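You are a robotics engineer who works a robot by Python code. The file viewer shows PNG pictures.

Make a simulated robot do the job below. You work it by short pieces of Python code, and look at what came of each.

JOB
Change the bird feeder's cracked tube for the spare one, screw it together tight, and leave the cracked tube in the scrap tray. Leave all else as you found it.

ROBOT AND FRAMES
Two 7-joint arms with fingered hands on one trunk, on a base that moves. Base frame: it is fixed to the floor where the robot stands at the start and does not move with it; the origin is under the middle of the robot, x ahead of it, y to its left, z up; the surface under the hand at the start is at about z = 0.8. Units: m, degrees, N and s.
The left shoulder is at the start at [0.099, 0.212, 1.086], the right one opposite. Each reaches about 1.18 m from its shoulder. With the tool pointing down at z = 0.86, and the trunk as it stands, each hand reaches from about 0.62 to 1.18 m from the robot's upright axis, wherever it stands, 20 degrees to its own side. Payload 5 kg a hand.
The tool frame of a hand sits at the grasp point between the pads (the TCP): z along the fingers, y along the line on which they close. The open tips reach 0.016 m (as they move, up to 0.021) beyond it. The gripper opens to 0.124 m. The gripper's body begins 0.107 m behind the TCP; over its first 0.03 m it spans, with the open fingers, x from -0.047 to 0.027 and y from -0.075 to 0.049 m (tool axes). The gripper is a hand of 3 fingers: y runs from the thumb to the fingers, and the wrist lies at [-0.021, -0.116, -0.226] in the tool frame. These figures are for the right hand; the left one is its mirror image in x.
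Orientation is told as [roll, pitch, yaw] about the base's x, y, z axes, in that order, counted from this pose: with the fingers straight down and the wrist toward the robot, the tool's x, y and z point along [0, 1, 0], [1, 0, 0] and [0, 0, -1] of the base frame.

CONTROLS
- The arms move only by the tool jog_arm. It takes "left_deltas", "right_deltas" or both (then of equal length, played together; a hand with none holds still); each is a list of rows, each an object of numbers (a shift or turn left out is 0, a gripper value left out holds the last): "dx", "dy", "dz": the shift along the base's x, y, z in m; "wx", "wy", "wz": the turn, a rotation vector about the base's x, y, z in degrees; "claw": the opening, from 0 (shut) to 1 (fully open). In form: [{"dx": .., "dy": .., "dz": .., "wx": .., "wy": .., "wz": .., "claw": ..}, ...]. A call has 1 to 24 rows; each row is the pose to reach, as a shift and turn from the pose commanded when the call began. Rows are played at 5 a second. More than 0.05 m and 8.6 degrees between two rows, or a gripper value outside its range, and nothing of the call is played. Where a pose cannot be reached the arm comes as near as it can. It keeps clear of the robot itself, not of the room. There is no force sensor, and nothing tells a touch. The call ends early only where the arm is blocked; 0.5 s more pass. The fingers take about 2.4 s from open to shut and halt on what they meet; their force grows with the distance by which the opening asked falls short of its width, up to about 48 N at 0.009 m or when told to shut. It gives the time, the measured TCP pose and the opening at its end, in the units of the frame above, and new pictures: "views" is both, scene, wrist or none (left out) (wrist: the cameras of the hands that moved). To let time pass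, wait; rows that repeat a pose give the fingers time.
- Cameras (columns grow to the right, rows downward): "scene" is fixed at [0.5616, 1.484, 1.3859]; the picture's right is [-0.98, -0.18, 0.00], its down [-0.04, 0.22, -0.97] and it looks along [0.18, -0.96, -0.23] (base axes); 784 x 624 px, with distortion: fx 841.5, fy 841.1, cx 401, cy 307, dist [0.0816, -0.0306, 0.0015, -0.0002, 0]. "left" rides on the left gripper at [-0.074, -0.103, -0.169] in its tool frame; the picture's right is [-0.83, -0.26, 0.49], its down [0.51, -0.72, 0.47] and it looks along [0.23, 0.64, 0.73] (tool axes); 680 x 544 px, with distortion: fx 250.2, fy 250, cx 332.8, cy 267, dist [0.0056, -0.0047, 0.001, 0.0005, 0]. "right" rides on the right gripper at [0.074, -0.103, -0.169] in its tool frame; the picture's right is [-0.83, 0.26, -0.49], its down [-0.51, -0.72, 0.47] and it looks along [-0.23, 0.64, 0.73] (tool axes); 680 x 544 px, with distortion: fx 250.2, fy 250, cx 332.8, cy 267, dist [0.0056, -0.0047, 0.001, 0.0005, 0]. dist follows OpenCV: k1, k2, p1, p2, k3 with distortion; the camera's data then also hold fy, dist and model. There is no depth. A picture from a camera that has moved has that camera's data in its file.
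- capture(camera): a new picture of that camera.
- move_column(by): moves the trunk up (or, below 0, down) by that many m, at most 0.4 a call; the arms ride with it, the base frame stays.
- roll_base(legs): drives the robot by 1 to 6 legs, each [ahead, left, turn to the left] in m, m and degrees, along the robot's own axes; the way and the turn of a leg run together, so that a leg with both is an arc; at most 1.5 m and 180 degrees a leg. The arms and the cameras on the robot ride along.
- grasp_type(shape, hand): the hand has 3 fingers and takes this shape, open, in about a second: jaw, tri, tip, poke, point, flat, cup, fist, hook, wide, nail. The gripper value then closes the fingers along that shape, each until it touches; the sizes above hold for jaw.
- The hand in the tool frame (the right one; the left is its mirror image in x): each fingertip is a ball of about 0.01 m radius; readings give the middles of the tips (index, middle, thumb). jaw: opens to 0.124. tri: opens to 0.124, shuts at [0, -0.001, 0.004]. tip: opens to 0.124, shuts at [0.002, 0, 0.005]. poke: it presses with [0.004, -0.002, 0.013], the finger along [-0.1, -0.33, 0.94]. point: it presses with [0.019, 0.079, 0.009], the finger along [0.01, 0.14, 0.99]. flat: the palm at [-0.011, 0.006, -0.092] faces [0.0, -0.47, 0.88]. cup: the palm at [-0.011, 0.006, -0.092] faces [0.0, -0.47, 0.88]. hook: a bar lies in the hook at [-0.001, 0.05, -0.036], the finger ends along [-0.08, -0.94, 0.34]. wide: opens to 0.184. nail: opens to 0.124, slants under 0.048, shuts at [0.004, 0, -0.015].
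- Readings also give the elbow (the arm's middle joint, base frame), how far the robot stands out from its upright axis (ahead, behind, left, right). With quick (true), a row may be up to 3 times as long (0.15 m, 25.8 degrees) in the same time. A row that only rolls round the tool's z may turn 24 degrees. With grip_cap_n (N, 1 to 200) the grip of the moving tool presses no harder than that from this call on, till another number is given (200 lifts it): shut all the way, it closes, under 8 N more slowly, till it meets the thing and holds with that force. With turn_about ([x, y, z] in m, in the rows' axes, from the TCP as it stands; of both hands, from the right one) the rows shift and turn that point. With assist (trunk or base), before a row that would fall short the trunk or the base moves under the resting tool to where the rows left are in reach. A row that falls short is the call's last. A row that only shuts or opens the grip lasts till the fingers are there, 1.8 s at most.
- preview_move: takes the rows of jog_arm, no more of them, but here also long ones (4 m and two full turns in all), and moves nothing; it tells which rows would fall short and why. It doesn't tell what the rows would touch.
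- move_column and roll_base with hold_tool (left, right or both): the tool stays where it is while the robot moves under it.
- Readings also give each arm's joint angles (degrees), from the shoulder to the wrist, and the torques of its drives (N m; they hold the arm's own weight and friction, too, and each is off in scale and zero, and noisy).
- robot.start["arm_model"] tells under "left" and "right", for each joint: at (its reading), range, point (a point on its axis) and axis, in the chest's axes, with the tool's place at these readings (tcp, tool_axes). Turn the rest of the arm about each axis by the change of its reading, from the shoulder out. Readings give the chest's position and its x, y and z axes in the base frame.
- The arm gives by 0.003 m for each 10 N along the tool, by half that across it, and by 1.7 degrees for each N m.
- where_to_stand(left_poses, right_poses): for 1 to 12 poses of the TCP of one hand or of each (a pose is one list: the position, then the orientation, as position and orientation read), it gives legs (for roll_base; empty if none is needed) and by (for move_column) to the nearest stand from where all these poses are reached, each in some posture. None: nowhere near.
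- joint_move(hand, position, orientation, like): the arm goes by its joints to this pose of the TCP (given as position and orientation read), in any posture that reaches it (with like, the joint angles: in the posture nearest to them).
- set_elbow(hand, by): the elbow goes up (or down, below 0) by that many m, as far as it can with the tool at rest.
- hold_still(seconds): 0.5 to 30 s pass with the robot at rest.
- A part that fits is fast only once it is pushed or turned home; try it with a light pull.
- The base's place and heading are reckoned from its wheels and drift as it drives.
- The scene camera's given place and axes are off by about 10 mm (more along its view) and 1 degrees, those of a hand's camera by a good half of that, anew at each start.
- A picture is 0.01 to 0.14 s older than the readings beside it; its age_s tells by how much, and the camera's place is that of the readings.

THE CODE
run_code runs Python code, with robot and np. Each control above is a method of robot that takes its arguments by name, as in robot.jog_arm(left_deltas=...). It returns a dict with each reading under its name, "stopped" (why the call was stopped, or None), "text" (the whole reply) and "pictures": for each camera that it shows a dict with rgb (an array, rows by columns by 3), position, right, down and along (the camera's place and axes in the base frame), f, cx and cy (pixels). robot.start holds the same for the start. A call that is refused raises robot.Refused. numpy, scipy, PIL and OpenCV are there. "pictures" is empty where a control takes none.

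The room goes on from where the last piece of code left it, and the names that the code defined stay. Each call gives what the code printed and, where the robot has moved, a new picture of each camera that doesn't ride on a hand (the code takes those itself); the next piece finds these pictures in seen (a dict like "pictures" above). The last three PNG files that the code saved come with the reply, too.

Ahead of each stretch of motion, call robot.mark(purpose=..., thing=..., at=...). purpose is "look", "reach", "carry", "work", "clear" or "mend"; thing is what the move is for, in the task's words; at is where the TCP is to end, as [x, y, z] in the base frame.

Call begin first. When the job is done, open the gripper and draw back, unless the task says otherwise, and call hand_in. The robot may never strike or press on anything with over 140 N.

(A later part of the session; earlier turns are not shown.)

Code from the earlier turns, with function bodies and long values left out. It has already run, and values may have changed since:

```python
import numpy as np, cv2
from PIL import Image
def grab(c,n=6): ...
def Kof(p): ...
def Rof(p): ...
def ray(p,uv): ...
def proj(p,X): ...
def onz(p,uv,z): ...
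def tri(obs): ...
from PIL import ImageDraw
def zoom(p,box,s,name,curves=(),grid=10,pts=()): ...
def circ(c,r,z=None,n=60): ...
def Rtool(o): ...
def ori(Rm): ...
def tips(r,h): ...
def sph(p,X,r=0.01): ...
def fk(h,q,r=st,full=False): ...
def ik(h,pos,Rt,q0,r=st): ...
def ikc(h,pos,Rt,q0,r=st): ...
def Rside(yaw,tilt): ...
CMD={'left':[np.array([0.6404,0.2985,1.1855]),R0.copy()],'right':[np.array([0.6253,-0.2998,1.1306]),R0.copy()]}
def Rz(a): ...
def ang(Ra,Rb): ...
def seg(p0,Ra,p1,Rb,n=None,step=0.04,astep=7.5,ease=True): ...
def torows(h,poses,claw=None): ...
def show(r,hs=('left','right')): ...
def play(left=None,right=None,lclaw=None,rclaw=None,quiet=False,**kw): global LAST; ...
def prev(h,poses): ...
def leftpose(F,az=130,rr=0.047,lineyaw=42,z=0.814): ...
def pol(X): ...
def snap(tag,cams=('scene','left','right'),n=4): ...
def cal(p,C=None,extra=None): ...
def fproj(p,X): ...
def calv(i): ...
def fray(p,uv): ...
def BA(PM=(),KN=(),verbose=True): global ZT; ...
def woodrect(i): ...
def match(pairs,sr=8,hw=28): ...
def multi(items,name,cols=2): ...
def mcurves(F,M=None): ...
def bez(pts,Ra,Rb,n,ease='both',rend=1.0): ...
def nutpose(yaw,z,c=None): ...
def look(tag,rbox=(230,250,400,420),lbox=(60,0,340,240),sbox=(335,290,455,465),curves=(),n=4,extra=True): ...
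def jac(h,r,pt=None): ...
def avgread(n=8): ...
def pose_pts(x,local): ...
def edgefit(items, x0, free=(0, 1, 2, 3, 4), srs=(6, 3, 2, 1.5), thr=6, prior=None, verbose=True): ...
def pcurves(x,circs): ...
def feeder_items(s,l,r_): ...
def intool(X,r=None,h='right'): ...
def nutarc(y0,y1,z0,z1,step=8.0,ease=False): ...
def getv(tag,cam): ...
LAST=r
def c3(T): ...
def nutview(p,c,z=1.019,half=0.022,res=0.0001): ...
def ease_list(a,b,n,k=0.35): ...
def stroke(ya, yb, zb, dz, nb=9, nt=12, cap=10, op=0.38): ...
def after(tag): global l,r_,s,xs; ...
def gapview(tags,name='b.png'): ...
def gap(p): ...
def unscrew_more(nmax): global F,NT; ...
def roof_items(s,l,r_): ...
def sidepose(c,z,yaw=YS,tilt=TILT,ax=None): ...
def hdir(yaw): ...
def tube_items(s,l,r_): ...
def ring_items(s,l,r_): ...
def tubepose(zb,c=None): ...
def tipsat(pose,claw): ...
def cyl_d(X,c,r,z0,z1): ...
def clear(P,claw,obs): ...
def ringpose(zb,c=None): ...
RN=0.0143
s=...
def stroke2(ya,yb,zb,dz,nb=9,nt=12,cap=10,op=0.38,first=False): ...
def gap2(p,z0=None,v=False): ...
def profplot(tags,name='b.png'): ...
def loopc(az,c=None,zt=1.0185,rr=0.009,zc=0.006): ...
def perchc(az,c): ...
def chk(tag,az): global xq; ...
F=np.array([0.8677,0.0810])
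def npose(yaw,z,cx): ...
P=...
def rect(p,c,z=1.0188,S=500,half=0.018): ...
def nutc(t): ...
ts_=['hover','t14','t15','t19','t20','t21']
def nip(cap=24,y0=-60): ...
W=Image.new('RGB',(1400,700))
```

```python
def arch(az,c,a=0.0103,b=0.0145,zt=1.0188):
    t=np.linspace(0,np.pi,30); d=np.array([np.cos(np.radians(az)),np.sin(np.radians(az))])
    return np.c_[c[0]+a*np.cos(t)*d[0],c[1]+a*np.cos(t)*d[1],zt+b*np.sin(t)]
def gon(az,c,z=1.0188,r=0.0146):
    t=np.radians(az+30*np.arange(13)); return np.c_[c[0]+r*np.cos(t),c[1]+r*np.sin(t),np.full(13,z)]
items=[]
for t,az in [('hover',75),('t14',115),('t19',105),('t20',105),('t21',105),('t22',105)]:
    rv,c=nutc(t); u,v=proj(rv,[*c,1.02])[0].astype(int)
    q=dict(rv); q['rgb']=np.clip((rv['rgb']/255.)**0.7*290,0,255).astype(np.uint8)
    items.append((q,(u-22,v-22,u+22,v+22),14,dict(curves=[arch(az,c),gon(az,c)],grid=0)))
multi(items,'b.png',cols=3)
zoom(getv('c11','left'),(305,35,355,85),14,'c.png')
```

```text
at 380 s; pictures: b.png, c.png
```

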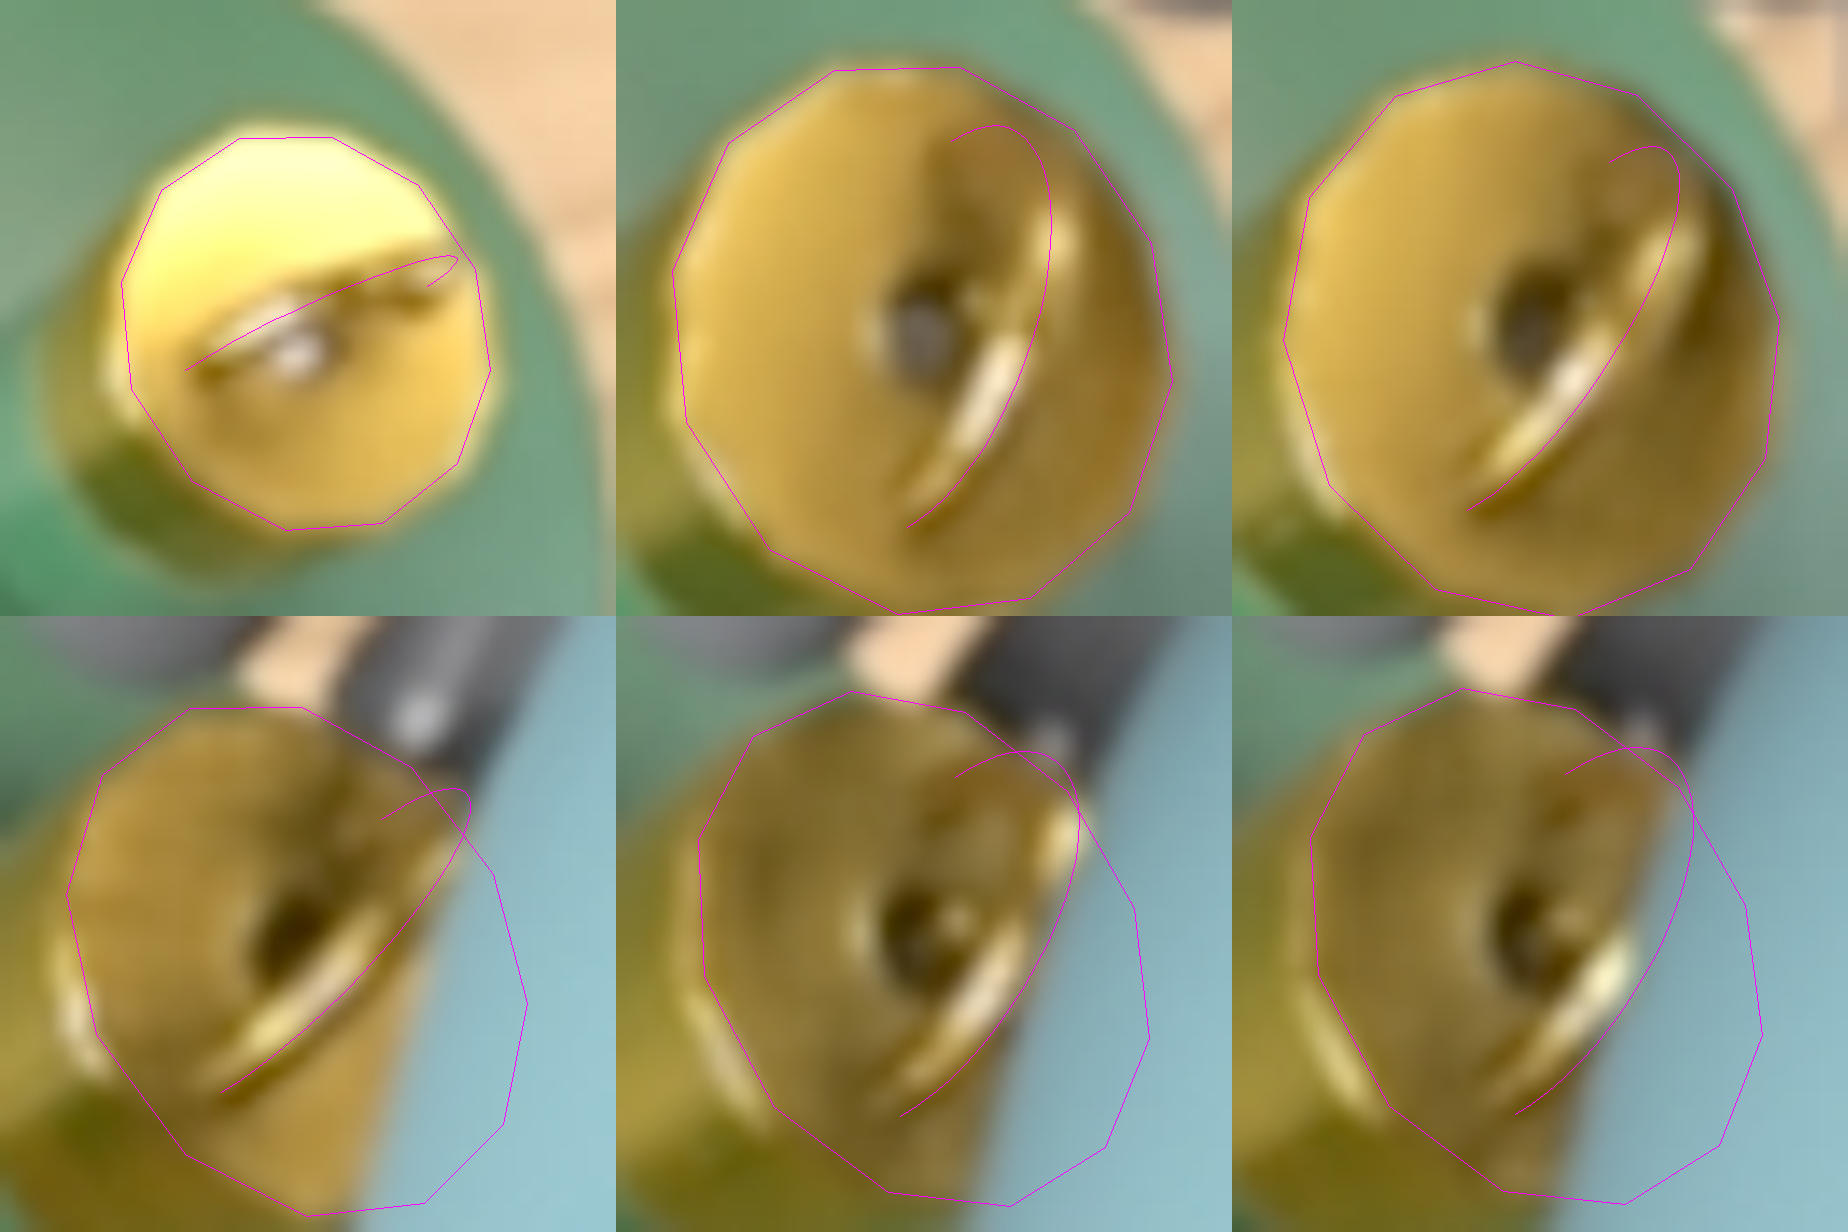

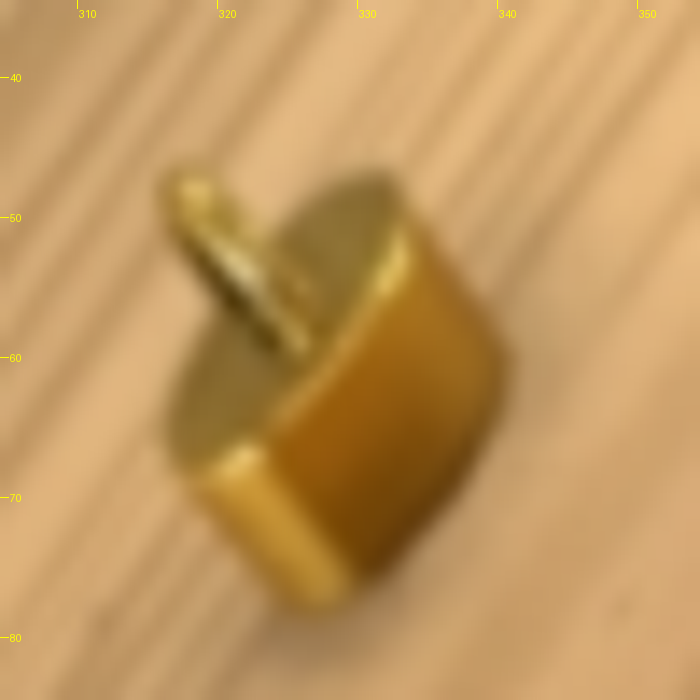

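```python
F=np.array([0.8650,0.0793])
P=[npose(y,z,-0.0015) for y,z in zip((-76,-68,-62),(1.010,1.011,1.0114))]
robot.mark(purpose='work',thing='cap nut',at=[float(v) for v in P[-1][0]])
r=play(right=P,rclaw=[0.34,0.34,0.31])
chk('t23',105)
```

```text
t 380.9 stopped None
right [0.8667, 0.0806, 1.0118] [0.1, -0.2, -62.2] w 0.0381 err mm [ 0.9 -0.5  0.4] errdeg [-0.1 -0.2 -0.2]
   q [128.8, 1.9, -102.9, 64.9, -107.2, 103.4, -58.5] tq [48.96, 2.72, 14.66, -4.12, -1.21, 0.47, 0.0] elbow [0.5535, -0.19, 1.2817]
   tips [[0.008, 0.0274, 0.0049], [-0.0144, 0.0281, 0.0039], [-0.0001, -0.0264, 0.0034]]
(array([-0.004 ,  0.0017]), np.float64(0.028370354144757783)) [1.007  1.008  1.0083]
fit [0.8663 0.0829 0.8003] tilt [0. 0.] [(24, 0.14), (25, 0.13), (30, 0.31), (32, 0.62), (31, 0.35), (0, None), (13, 0.93), (4, 0.99), (14, 0.23), (53, 0.38)]
fit [0.8665 0.0828 1.0025] tilt [0. 0.] [(40, 0.34)]
nut in tool [ 0.0009 -0.0021  0.0093] [ 0.0007 -0.0022  0.0008]
at 381 s; pictures: scene, a.png, l.png, b.png
```

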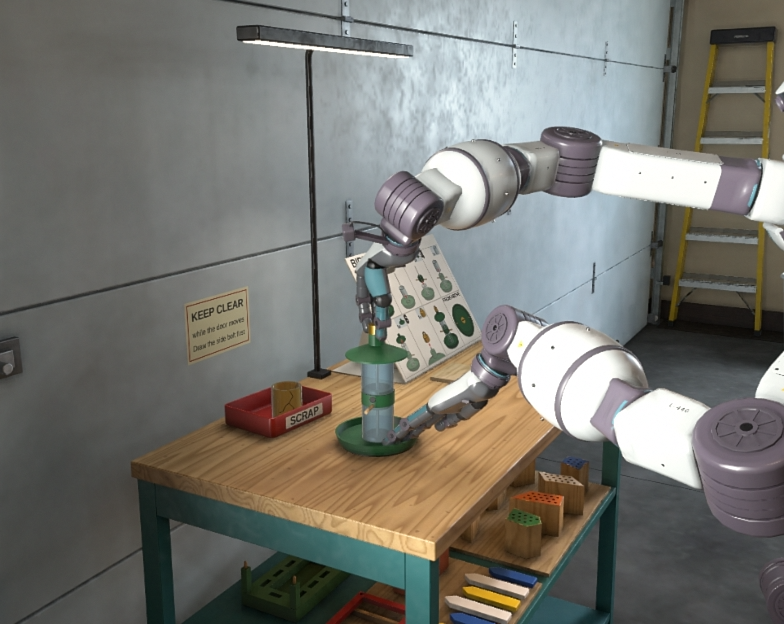

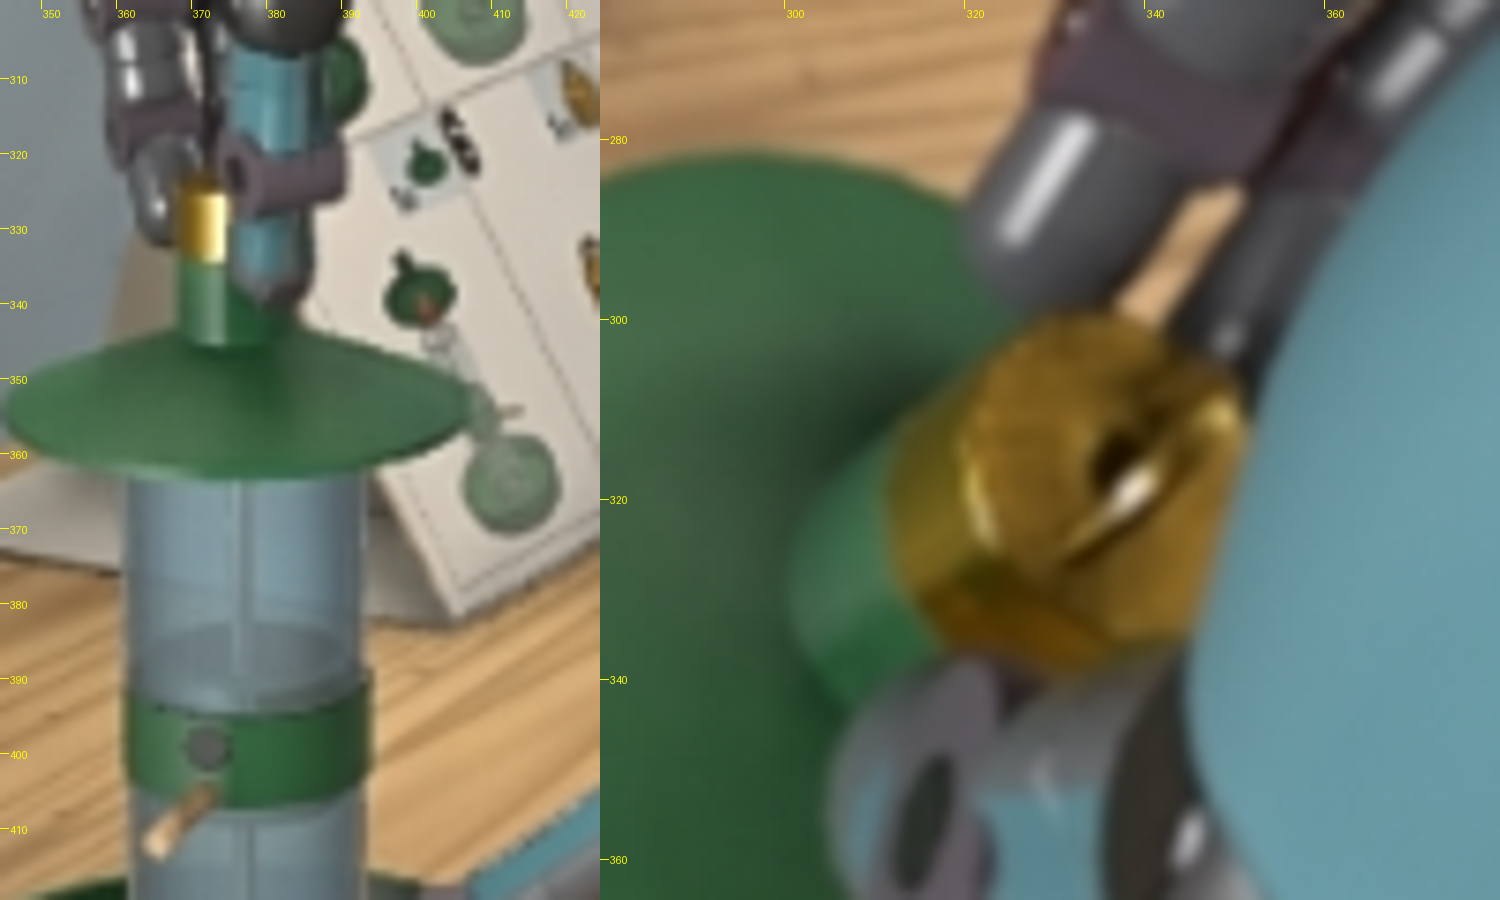

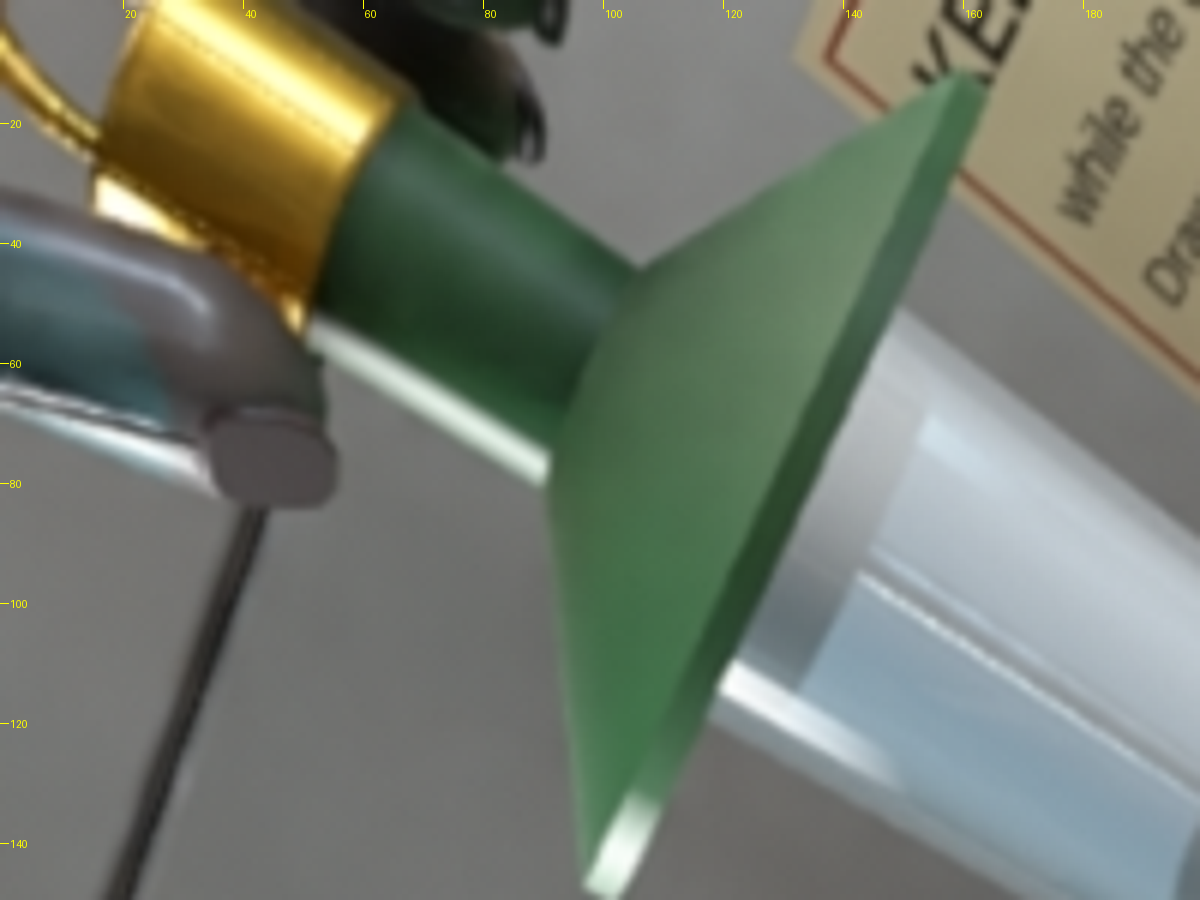

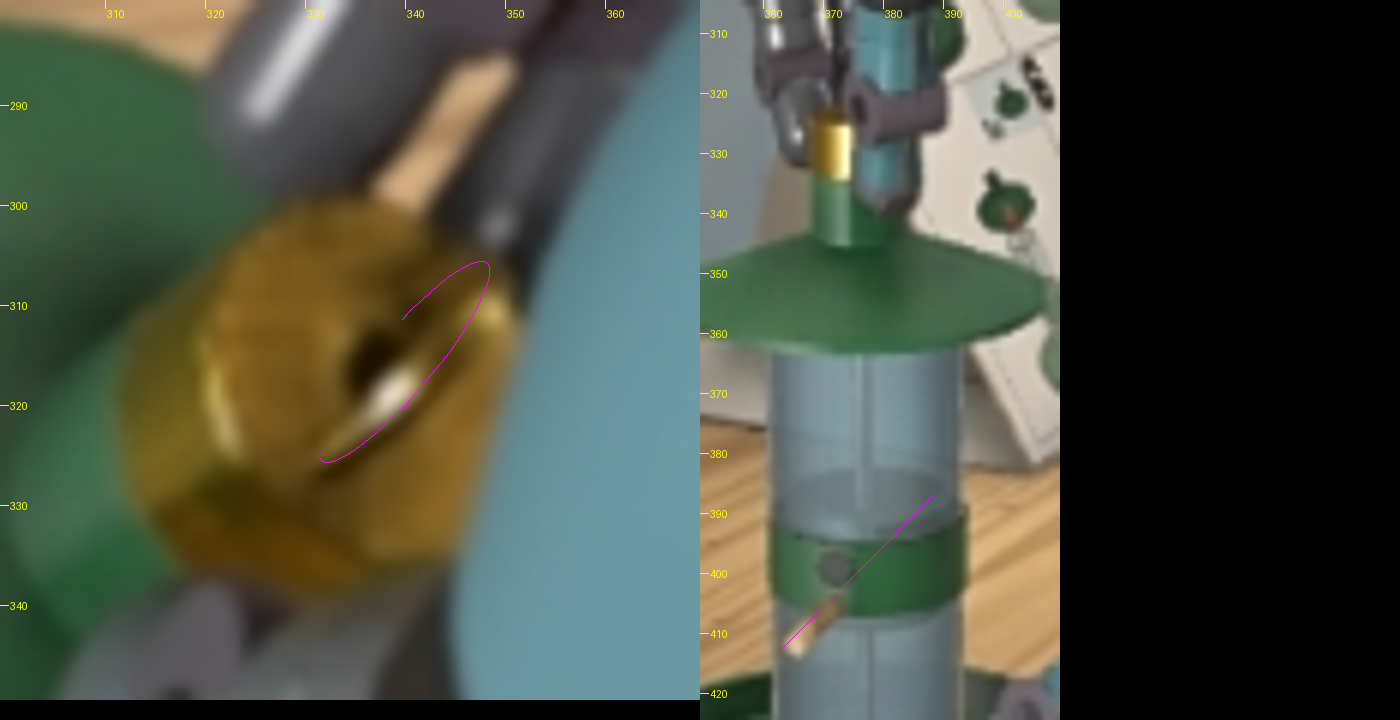

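```python
import inspect
F=np.array([0.8665,0.0815])
P=[npose(-62,1.0110,-0.0012),npose(-62,1.0108,-0.0012),npose(-68,1.0100,-0.0015),npose(-76,1.0094,-0.0019),npose(-82,1.0092,-0.0021),npose(-82,1.0092,-0.0021)]
for p in P: print(p[0].round(4))
robot.mark(purpose='work',thing='cap nut',at=[float(v) for v in P[-1][0]])
r=play(right=P,rclaw=[0.30,0,0,0,0,0.34],grip_cap_n=32)
chk('t24',100)
```

```text
[0.867  0.0831 1.011 ]
[0.867  0.0831 1.0108]
[0.8674 0.0832 1.01  ]
[0.8681 0.0831 1.0094]
[0.8684 0.083  1.0092]
[0.8684 0.083  1.0092]
t 383.7 stopped None
right [0.8688, 0.0825, 1.009] [0.2, 0.1, -81.8] w 0.0437 err mm [ 0.4 -0.5 -0.2] errdeg [ 0.1 -0.2  0.2]
   q [126.7, -3.7, -101.8, 52.5, -103.0, 111.3, -47.2] tq [50.75, 1.93, 12.53, -3.65, -1.09, 0.65, -0.01] elbow [0.5499, -0.1473, 1.264]
   tips [[0.0092, 0.0317, 0.005], [-0.0158, 0.0314, 0.0049], [0.0008, -0.0318, 0.0031]]
(array([-0.0029,  0.001 ]), np.float64(0.033011249471245785)) [1.004 1.004 1.006]
fit [0.8663 0.0814 0.8003] tilt [0. 0.] [(24, 0.32), (25, 0.42), (31, 0.13), (34, 0.44), (31, 0.62), (0, None), (12, 1.17), (14, 0.13), (11, 0.22), (57, 0.29)]
fit [0.866  0.0797 1.0025] tilt [0. 0.] [(32, 0.23)]
nut in tool [-0.0032  0.0023  0.0065] [-0.0026  0.0008 -0.002 ]
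at 384 s; pictures: scene, a.png, l.png, b.png
```

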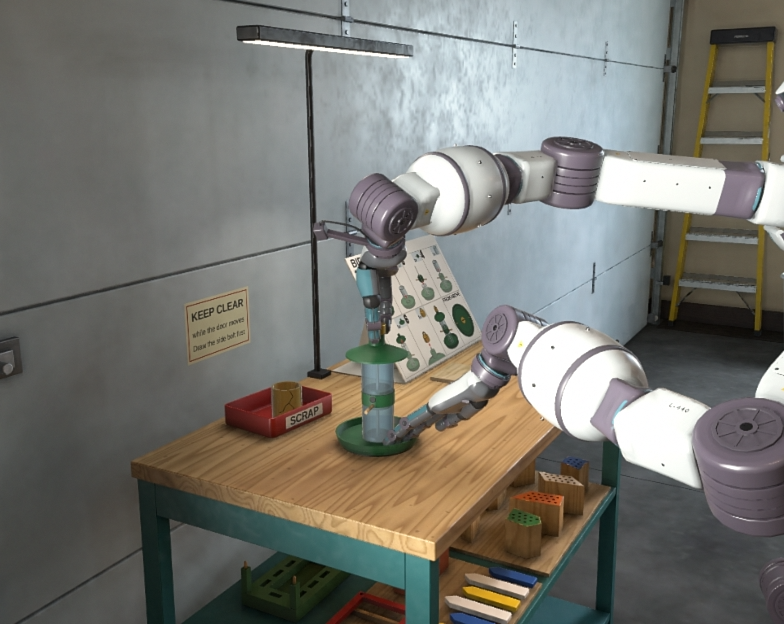

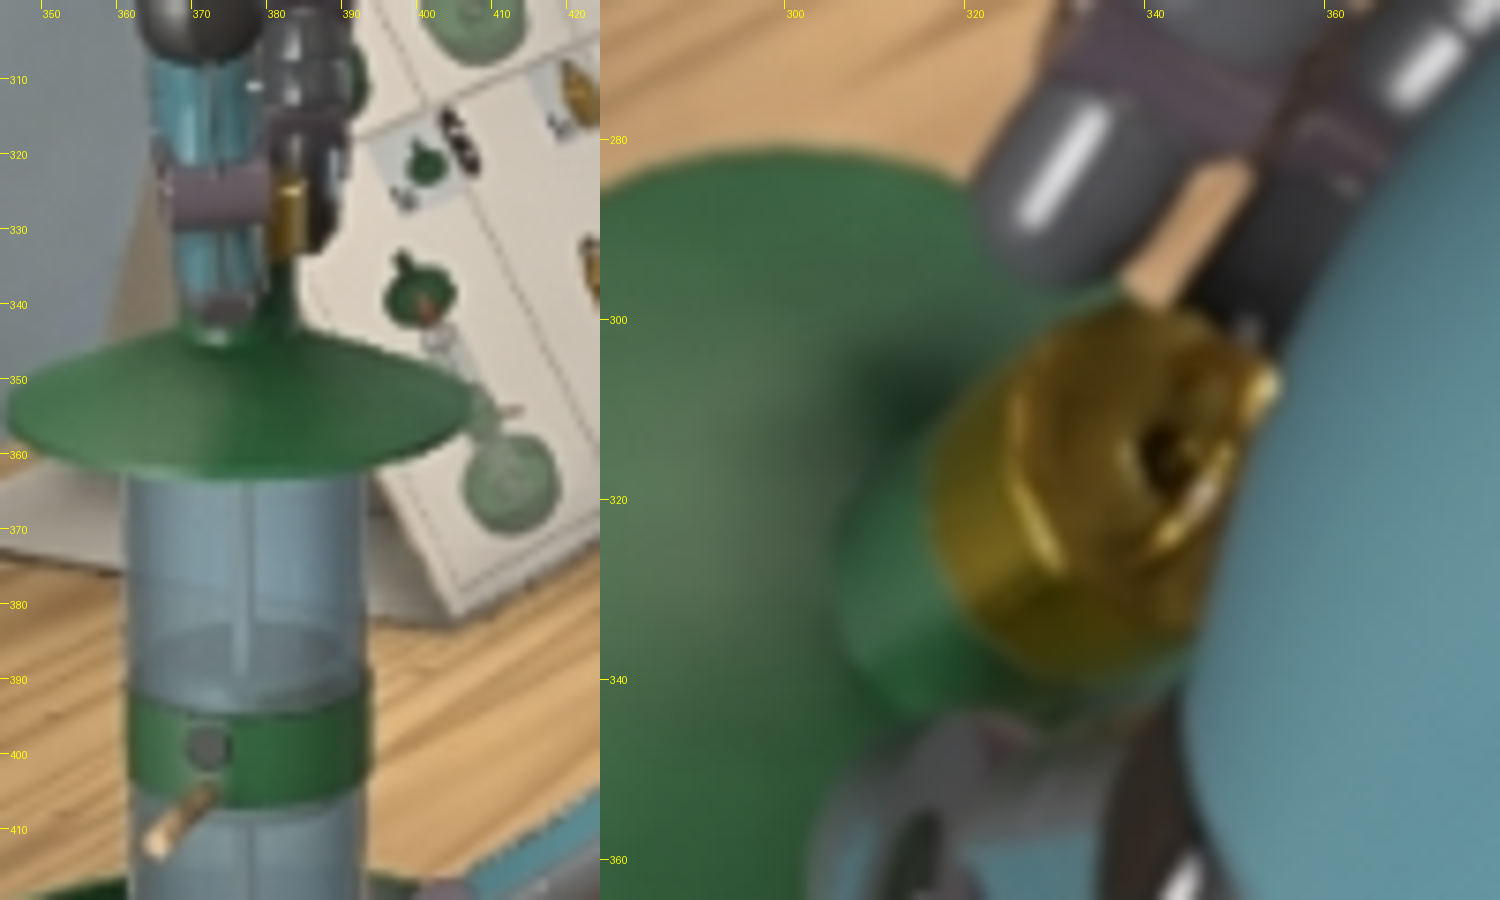

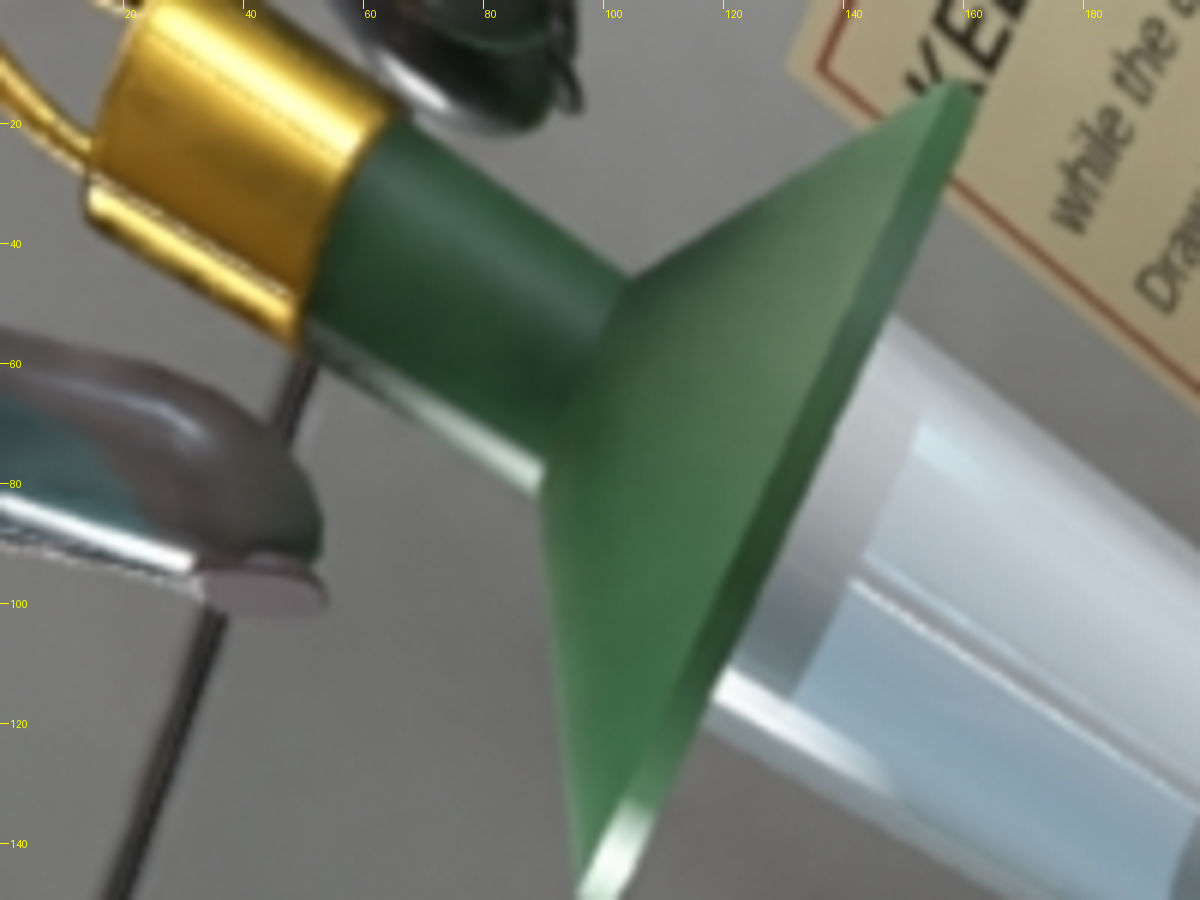

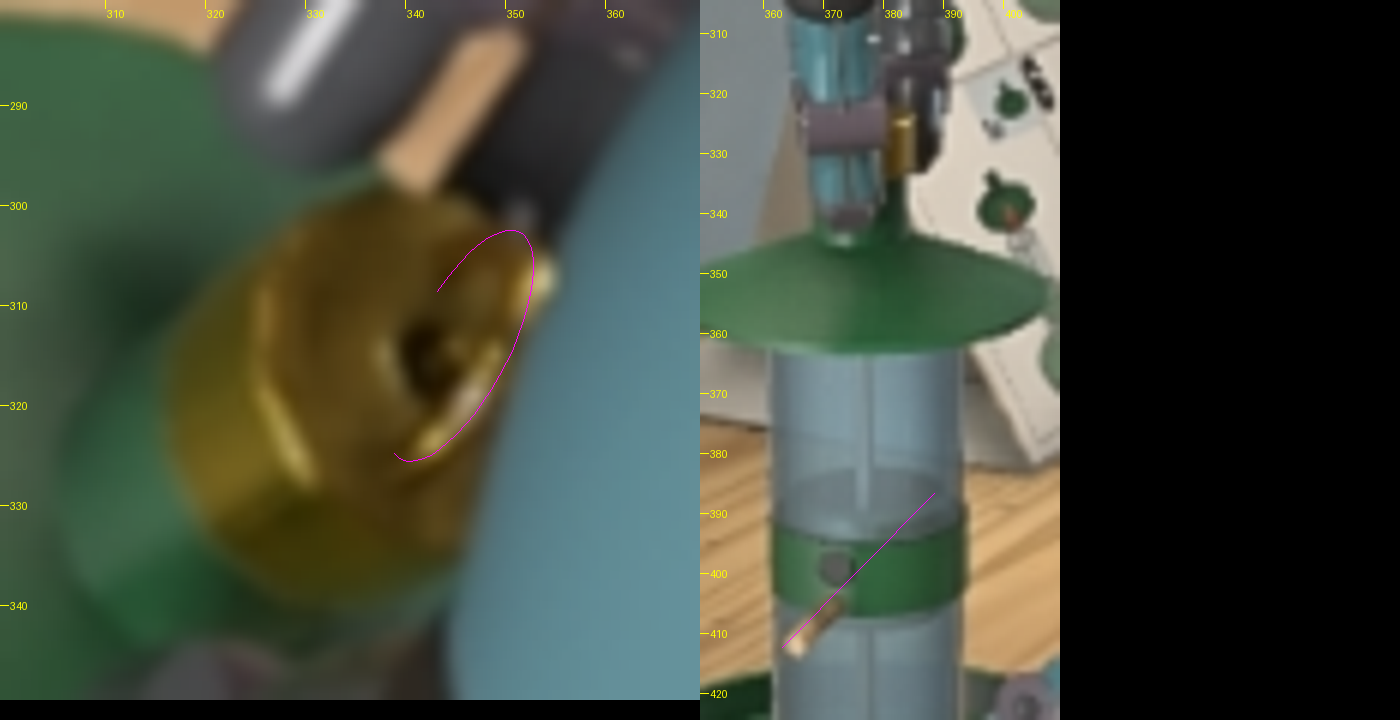

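```python
its=[]
for t in ['t21','t23','t24']:
    its.append((getv(t,'left'),(0,0,80,70),6,{}))
multi(its,'a.png')
its=[]
for t in ['t23','t24']:
    rv,c=nutc(t); print(t,c)
    for az in (95,105):
        its.append((rv,(315,290,362,345),8,dict(curves=[gon(az,c),arch(az,c)])))
multi(its,'b.png')
```

```text
t23 [0.8666 0.0824]
t24 [0.866  0.0796]
at 384 s; pictures: a.png, b.png
```

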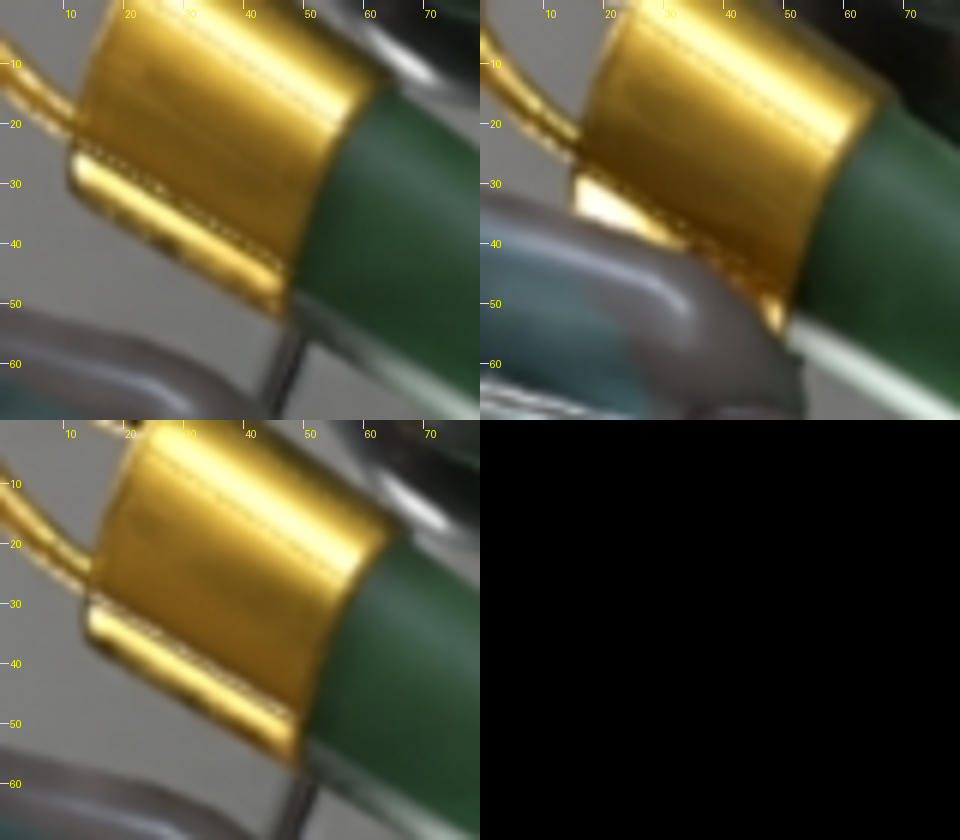

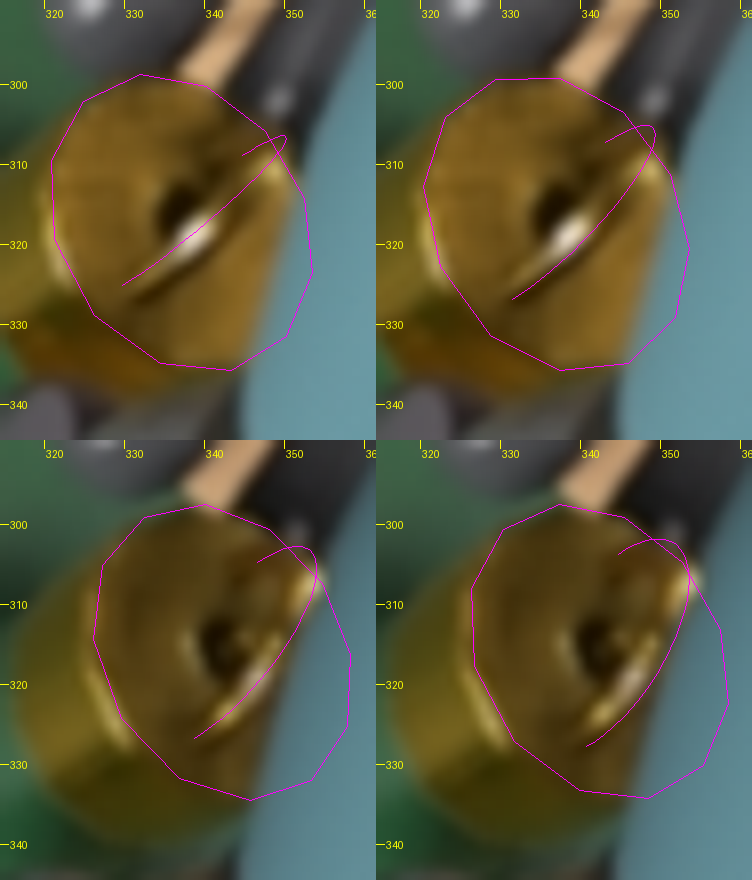

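```python
W=Image.new('RGB',(1500,1000))
for k,t in enumerate(['t20','t21','t22','t23','t24']):
    try:
        rv,c=nutc(t); print(t,c, np.degrees(np.arctan2(rv['along'][1],rv['along'][0])))
        W.paste(rect(rv,c),((k%3)*500,(k//3)*500))
    except Exception as e: print(t,e)
W.save('a.png')
its=[]
for t in ['t20','t21','t23','t24']:
    sv=getv(t,'scene'); its.append((sv,(355,385,400,420),12,{}))
multi(its,'b.png')
```

```text
t20 [0.8671 0.0814] -81.58379765979464
t21 [0.8664 0.0813] -101.35057453345334
t22 [0.8646 0.0797] -101.33597187522315
t23 [0.8666 0.0824] -81.783840982318
t24 [0.866  0.0796] -101.18131044536105
at 384 s; pictures: a.png, b.png
```

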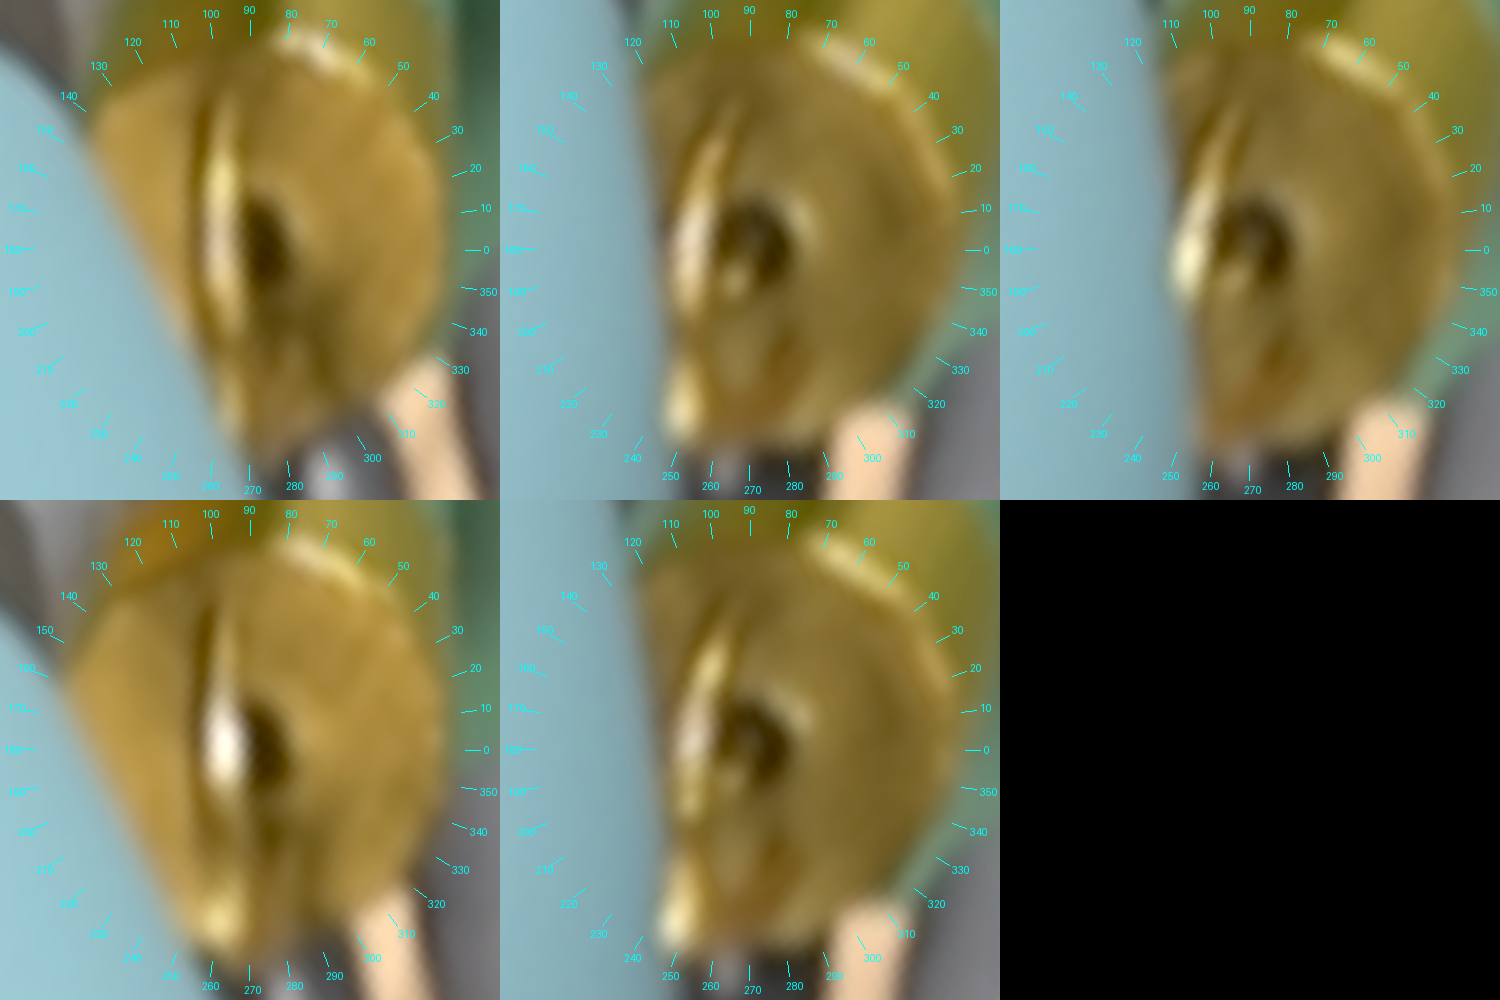

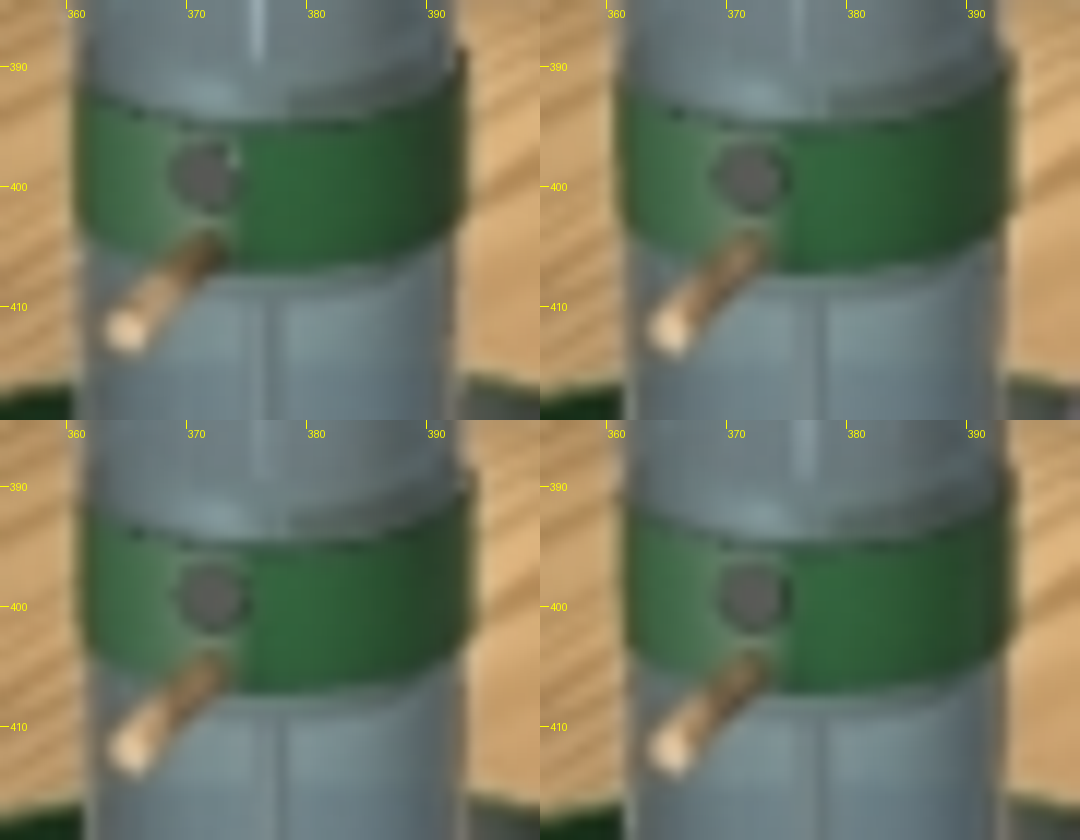

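```python
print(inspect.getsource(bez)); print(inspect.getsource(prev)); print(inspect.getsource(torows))
show(LAST,['left']); print(np.array(LAST['left_fingertips']).round(4))
print({k:v for k,v in robot.start.items() if k in('left','right') or 'position' in k or 'orientation' in k or 'opening' in k})
pa,Ra_=CMD['right']; pl,Rl=CMD['left']
N=14
PR=bez([pa,pa+[0,0,0.05],pa+[0,0,0.10],pa+[-0.01,-0.02,0.11],pa+[-0.08,-0.12,0.10],pa+[-0.11,-0.19,0.09]],Ra_,Ra_,N)
PL=bez([pl,pl+[0,0,0.04],pl+[-0.003,0.002,0.07],pl+[-0.02,0.02,0.085],pl+[-0.055,0.075,0.12],pl+[-0.07,0.11,0.135]],Rl,Rl,N)
for a,b in zip(PR,PL): print((a[0]-pa).round(3),(b[0]-pl).round(3))
print(prev(left=PL,right=PR))
```

```text
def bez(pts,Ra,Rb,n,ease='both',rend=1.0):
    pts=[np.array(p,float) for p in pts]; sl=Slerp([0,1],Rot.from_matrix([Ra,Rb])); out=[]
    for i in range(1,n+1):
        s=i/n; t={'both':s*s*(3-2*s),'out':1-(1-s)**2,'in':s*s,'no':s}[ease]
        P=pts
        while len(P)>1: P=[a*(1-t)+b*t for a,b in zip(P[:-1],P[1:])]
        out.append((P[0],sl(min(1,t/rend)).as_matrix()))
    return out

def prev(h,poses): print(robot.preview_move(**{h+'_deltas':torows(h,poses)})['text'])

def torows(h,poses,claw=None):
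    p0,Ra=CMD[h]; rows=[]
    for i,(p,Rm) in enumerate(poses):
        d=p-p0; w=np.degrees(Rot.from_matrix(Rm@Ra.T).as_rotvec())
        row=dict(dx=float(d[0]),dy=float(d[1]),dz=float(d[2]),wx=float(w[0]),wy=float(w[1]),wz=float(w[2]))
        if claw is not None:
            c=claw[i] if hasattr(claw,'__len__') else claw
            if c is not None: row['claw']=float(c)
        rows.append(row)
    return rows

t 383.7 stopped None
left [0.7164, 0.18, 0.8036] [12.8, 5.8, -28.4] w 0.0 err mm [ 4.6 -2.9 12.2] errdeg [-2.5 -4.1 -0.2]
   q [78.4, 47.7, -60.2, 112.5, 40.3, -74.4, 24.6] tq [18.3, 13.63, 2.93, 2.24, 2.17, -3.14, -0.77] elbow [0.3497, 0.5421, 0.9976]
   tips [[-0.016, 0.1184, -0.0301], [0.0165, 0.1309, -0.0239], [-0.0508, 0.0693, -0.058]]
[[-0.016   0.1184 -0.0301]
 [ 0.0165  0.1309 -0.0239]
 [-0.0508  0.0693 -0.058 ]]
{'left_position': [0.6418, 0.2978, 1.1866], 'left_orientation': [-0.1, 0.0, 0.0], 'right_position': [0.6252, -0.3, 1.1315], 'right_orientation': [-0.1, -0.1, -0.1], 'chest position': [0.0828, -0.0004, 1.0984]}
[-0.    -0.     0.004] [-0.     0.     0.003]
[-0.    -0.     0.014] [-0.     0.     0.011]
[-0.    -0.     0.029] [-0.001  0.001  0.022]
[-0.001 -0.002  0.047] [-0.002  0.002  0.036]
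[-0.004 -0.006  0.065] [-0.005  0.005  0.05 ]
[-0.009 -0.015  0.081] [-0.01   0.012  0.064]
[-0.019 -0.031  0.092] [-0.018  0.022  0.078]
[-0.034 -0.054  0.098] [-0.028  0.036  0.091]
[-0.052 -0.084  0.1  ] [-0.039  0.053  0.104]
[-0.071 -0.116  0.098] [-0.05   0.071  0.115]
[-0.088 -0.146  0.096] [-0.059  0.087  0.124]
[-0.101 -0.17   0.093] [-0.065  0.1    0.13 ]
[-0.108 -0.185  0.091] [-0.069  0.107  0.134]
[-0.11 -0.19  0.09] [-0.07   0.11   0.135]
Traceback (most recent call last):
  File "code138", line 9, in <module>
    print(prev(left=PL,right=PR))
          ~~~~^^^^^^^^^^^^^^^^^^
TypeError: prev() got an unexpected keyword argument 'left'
at 384 s; pictures: none, as the robot has not moved
```

```python
pa,Ra_=CMD['right']; pl,Rl=CMD['left']
pm=np.array(LAST['left_position']); Rm_=Rtool(LAST['left_orientation'])
N=15
PR=bez([pa,pa+[0,0,0.05],pa+[0,0,0.10],pa+[-0.005,-0.01,0.11],pa+[-0.08,-0.12,0.10],pa+[-0.12,-0.20,0.09]],Ra_,Ra_,N)
PL=bez([pl,pm+[0.003,-0.002,0.035],pm+[0.002,-0.001,0.07],pm+[-0.012,0.012,0.085],pm+[-0.06,0.075,0.12],pm+[-0.075,0.115,0.135]],Rl,Rm_,N,rend=0.2)
for a,b in zip(PR,PL): print((a[0]-pa).round(3),(b[0]-pm).round(3))
pv=robot.preview_move(left_deltas=torows('left',PL),right_deltas=torows('right',PR)); print(pv['text'])
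```

```text
[-0.    -0.     0.003] [-0.004  0.003 -0.009]
[-0.    -0.     0.012] [-0.003  0.002 -0.001]
[-0.    -0.     0.026] [-0.002  0.001  0.011]
[-0.001 -0.001  0.042] [-0.001  0.001  0.025]
[-0.002 -0.003  0.059] [-0.002  0.002  0.04 ]
[-0.006 -0.009  0.075] [-0.005  0.006  0.055]
[-0.013 -0.02   0.087] [-0.01   0.013  0.07 ]
[-0.024 -0.038  0.095] [-0.019  0.025  0.083]
[-0.04  -0.063  0.099] [-0.031  0.04   0.096]
[-0.059 -0.094  0.1  ] [-0.043  0.058  0.107]
[-0.079 -0.127  0.098] [-0.055  0.076  0.117]
[-0.096 -0.156  0.095] [-0.064  0.092  0.125]
[-0.11  -0.18   0.092] [-0.071  0.105  0.131]
[-0.117 -0.195  0.091] [-0.074  0.112  0.134]
[-0.12 -0.2   0.09] [-0.075  0.115  0.135]
every row is in reach
left fingertips at the last pose, as now bent (base frame): [[0.738, 0.218, 0.952], [0.764, 0.241, 0.952], [0.676, 0.206, 0.976]]
right fingertips at the last pose, as now bent (base frame): [[0.761, -0.146, 1.095], [0.737, -0.15, 1.095], [0.744, -0.085, 1.097]]
at 384 s; pictures: scene
```

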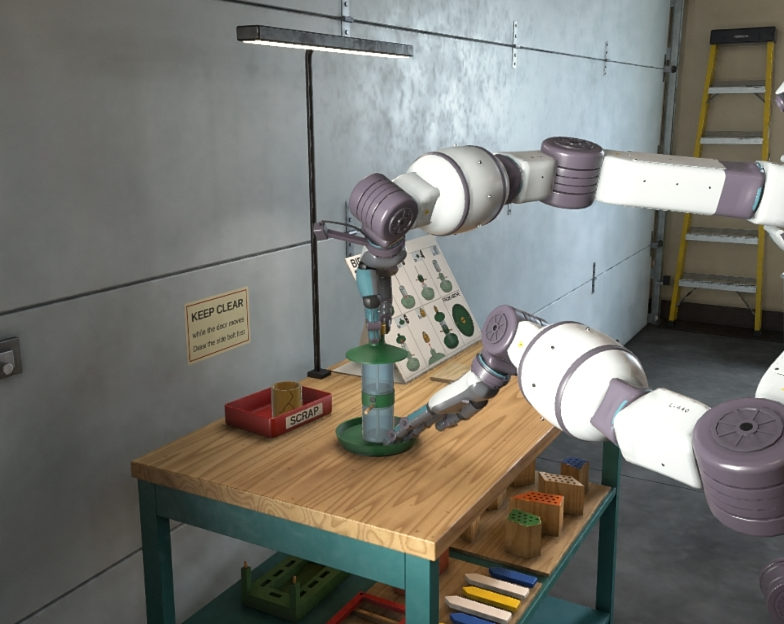

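```python
for uv in [(405,383),(485,340),(330,371),(318,375)]:
    print(uv,onz(s,uv,0.8).round(3))
print(proj(s,np.array([PR[-1][0],PR[8][0]])))
v0=cal(robot.start['pictures']['right']) if 'right' in robot.start['pictures'] else None
Image.fromarray(robot.start['pictures']['right']['rgb']).save('a.png')
Image.fromarray(robot.start['pictures']['scene']['rgb']).save('b.png')
```

```text
(405, 383) [ 0.873 -0.254  0.8  ]
(485, 340) [ 0.729 -0.631  0.8  ]
(330, 371) [ 1.056 -0.31   0.8  ]
(318, 375) [ 1.075 -0.277  0.8  ]
[[456.6815 260.1876]
 [403.4451 267.2164]]
Traceback (most recent call last):
  File "code140", line 4, in <module>
    v0=cal(robot.start['pictures']['right']) if 'right' in robot.start['pictures'] else None
       ~~~^^^^^^^^^^^^^^^^^^^^^^^^^^^^^^^^^^
  File "code12", line 5, in cal
    x=C[p['cam']]; Rc=Rof(p)
        ~^^^^^^^
KeyError: 'cam'
at 384 s; pictures: none, as the robot has not moved
```

```python
robot.mark(purpose='clear',thing='bird feeder',at=[float(v) for v in PR[-1][0]])
Cl=[0.38,0.42,0.46,0.5,0.55,0.62,0.69,0.76,0.83,0.9,0.96,1,1,1,1]
r=play(left=PL,right=PR,rclaw=Cl)
V=snap('end',n=4); s,l,r_=[cal(V[c]) for c in('scene','left','right')]
zoom(s,(210,290,450,470),5,'a.png')
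Image.fromarray(np.asarray(V['left']['rgb']).astype(np.uint8)).resize((1360,1088),Image.BICUBIC).save('l.png')
Image.fromarray(np.asarray(V['right']['rgb']).astype(np.uint8)).resize((1360,1088),Image.BICUBIC).save('b.png')
```

```text
t 387.8 stopped None
left [0.6412, 0.297, 0.9388] [12.9, 5.8, -28.2] w 0.0 err mm [-0.2  2.   0.2] errdeg [ 0.1 -0.   0.2]
   q [80.9, 67.0, -50.4, 126.3, 57.5, -76.7, 20.8] tq [26.88, 14.33, 14.74, 2.4, -0.43, 0.61, -0.17] elbow [0.2558, 0.6409, 1.094]
   tips [[-0.016, 0.1184, -0.0301], [0.0147, 0.131, -0.0237], [-0.0508, 0.0693, -0.058]]
right [0.7481, -0.118, 1.1002] [0.1, 0.0, -82.2] w 0.1229 err mm [-0.3 -1.   1. ] errdeg [ 0.  -0.1 -0.2]
   q [149.7, 22.9, -117.3, 94.7, -84.4, 105.0, -36.5] tq [42.76, -0.98, 14.96, -7.64, -1.0, 0.92, 0.0] elbow [0.4764, -0.3682, 1.4243]
   tips [[0.0083, 0.0699, 0.0041], [-0.0165, 0.071, 0.0052], [0.0001, -0.0723, 0.0018]]
at 388 s; pictures: scene, a.png, l.png, b.png
```

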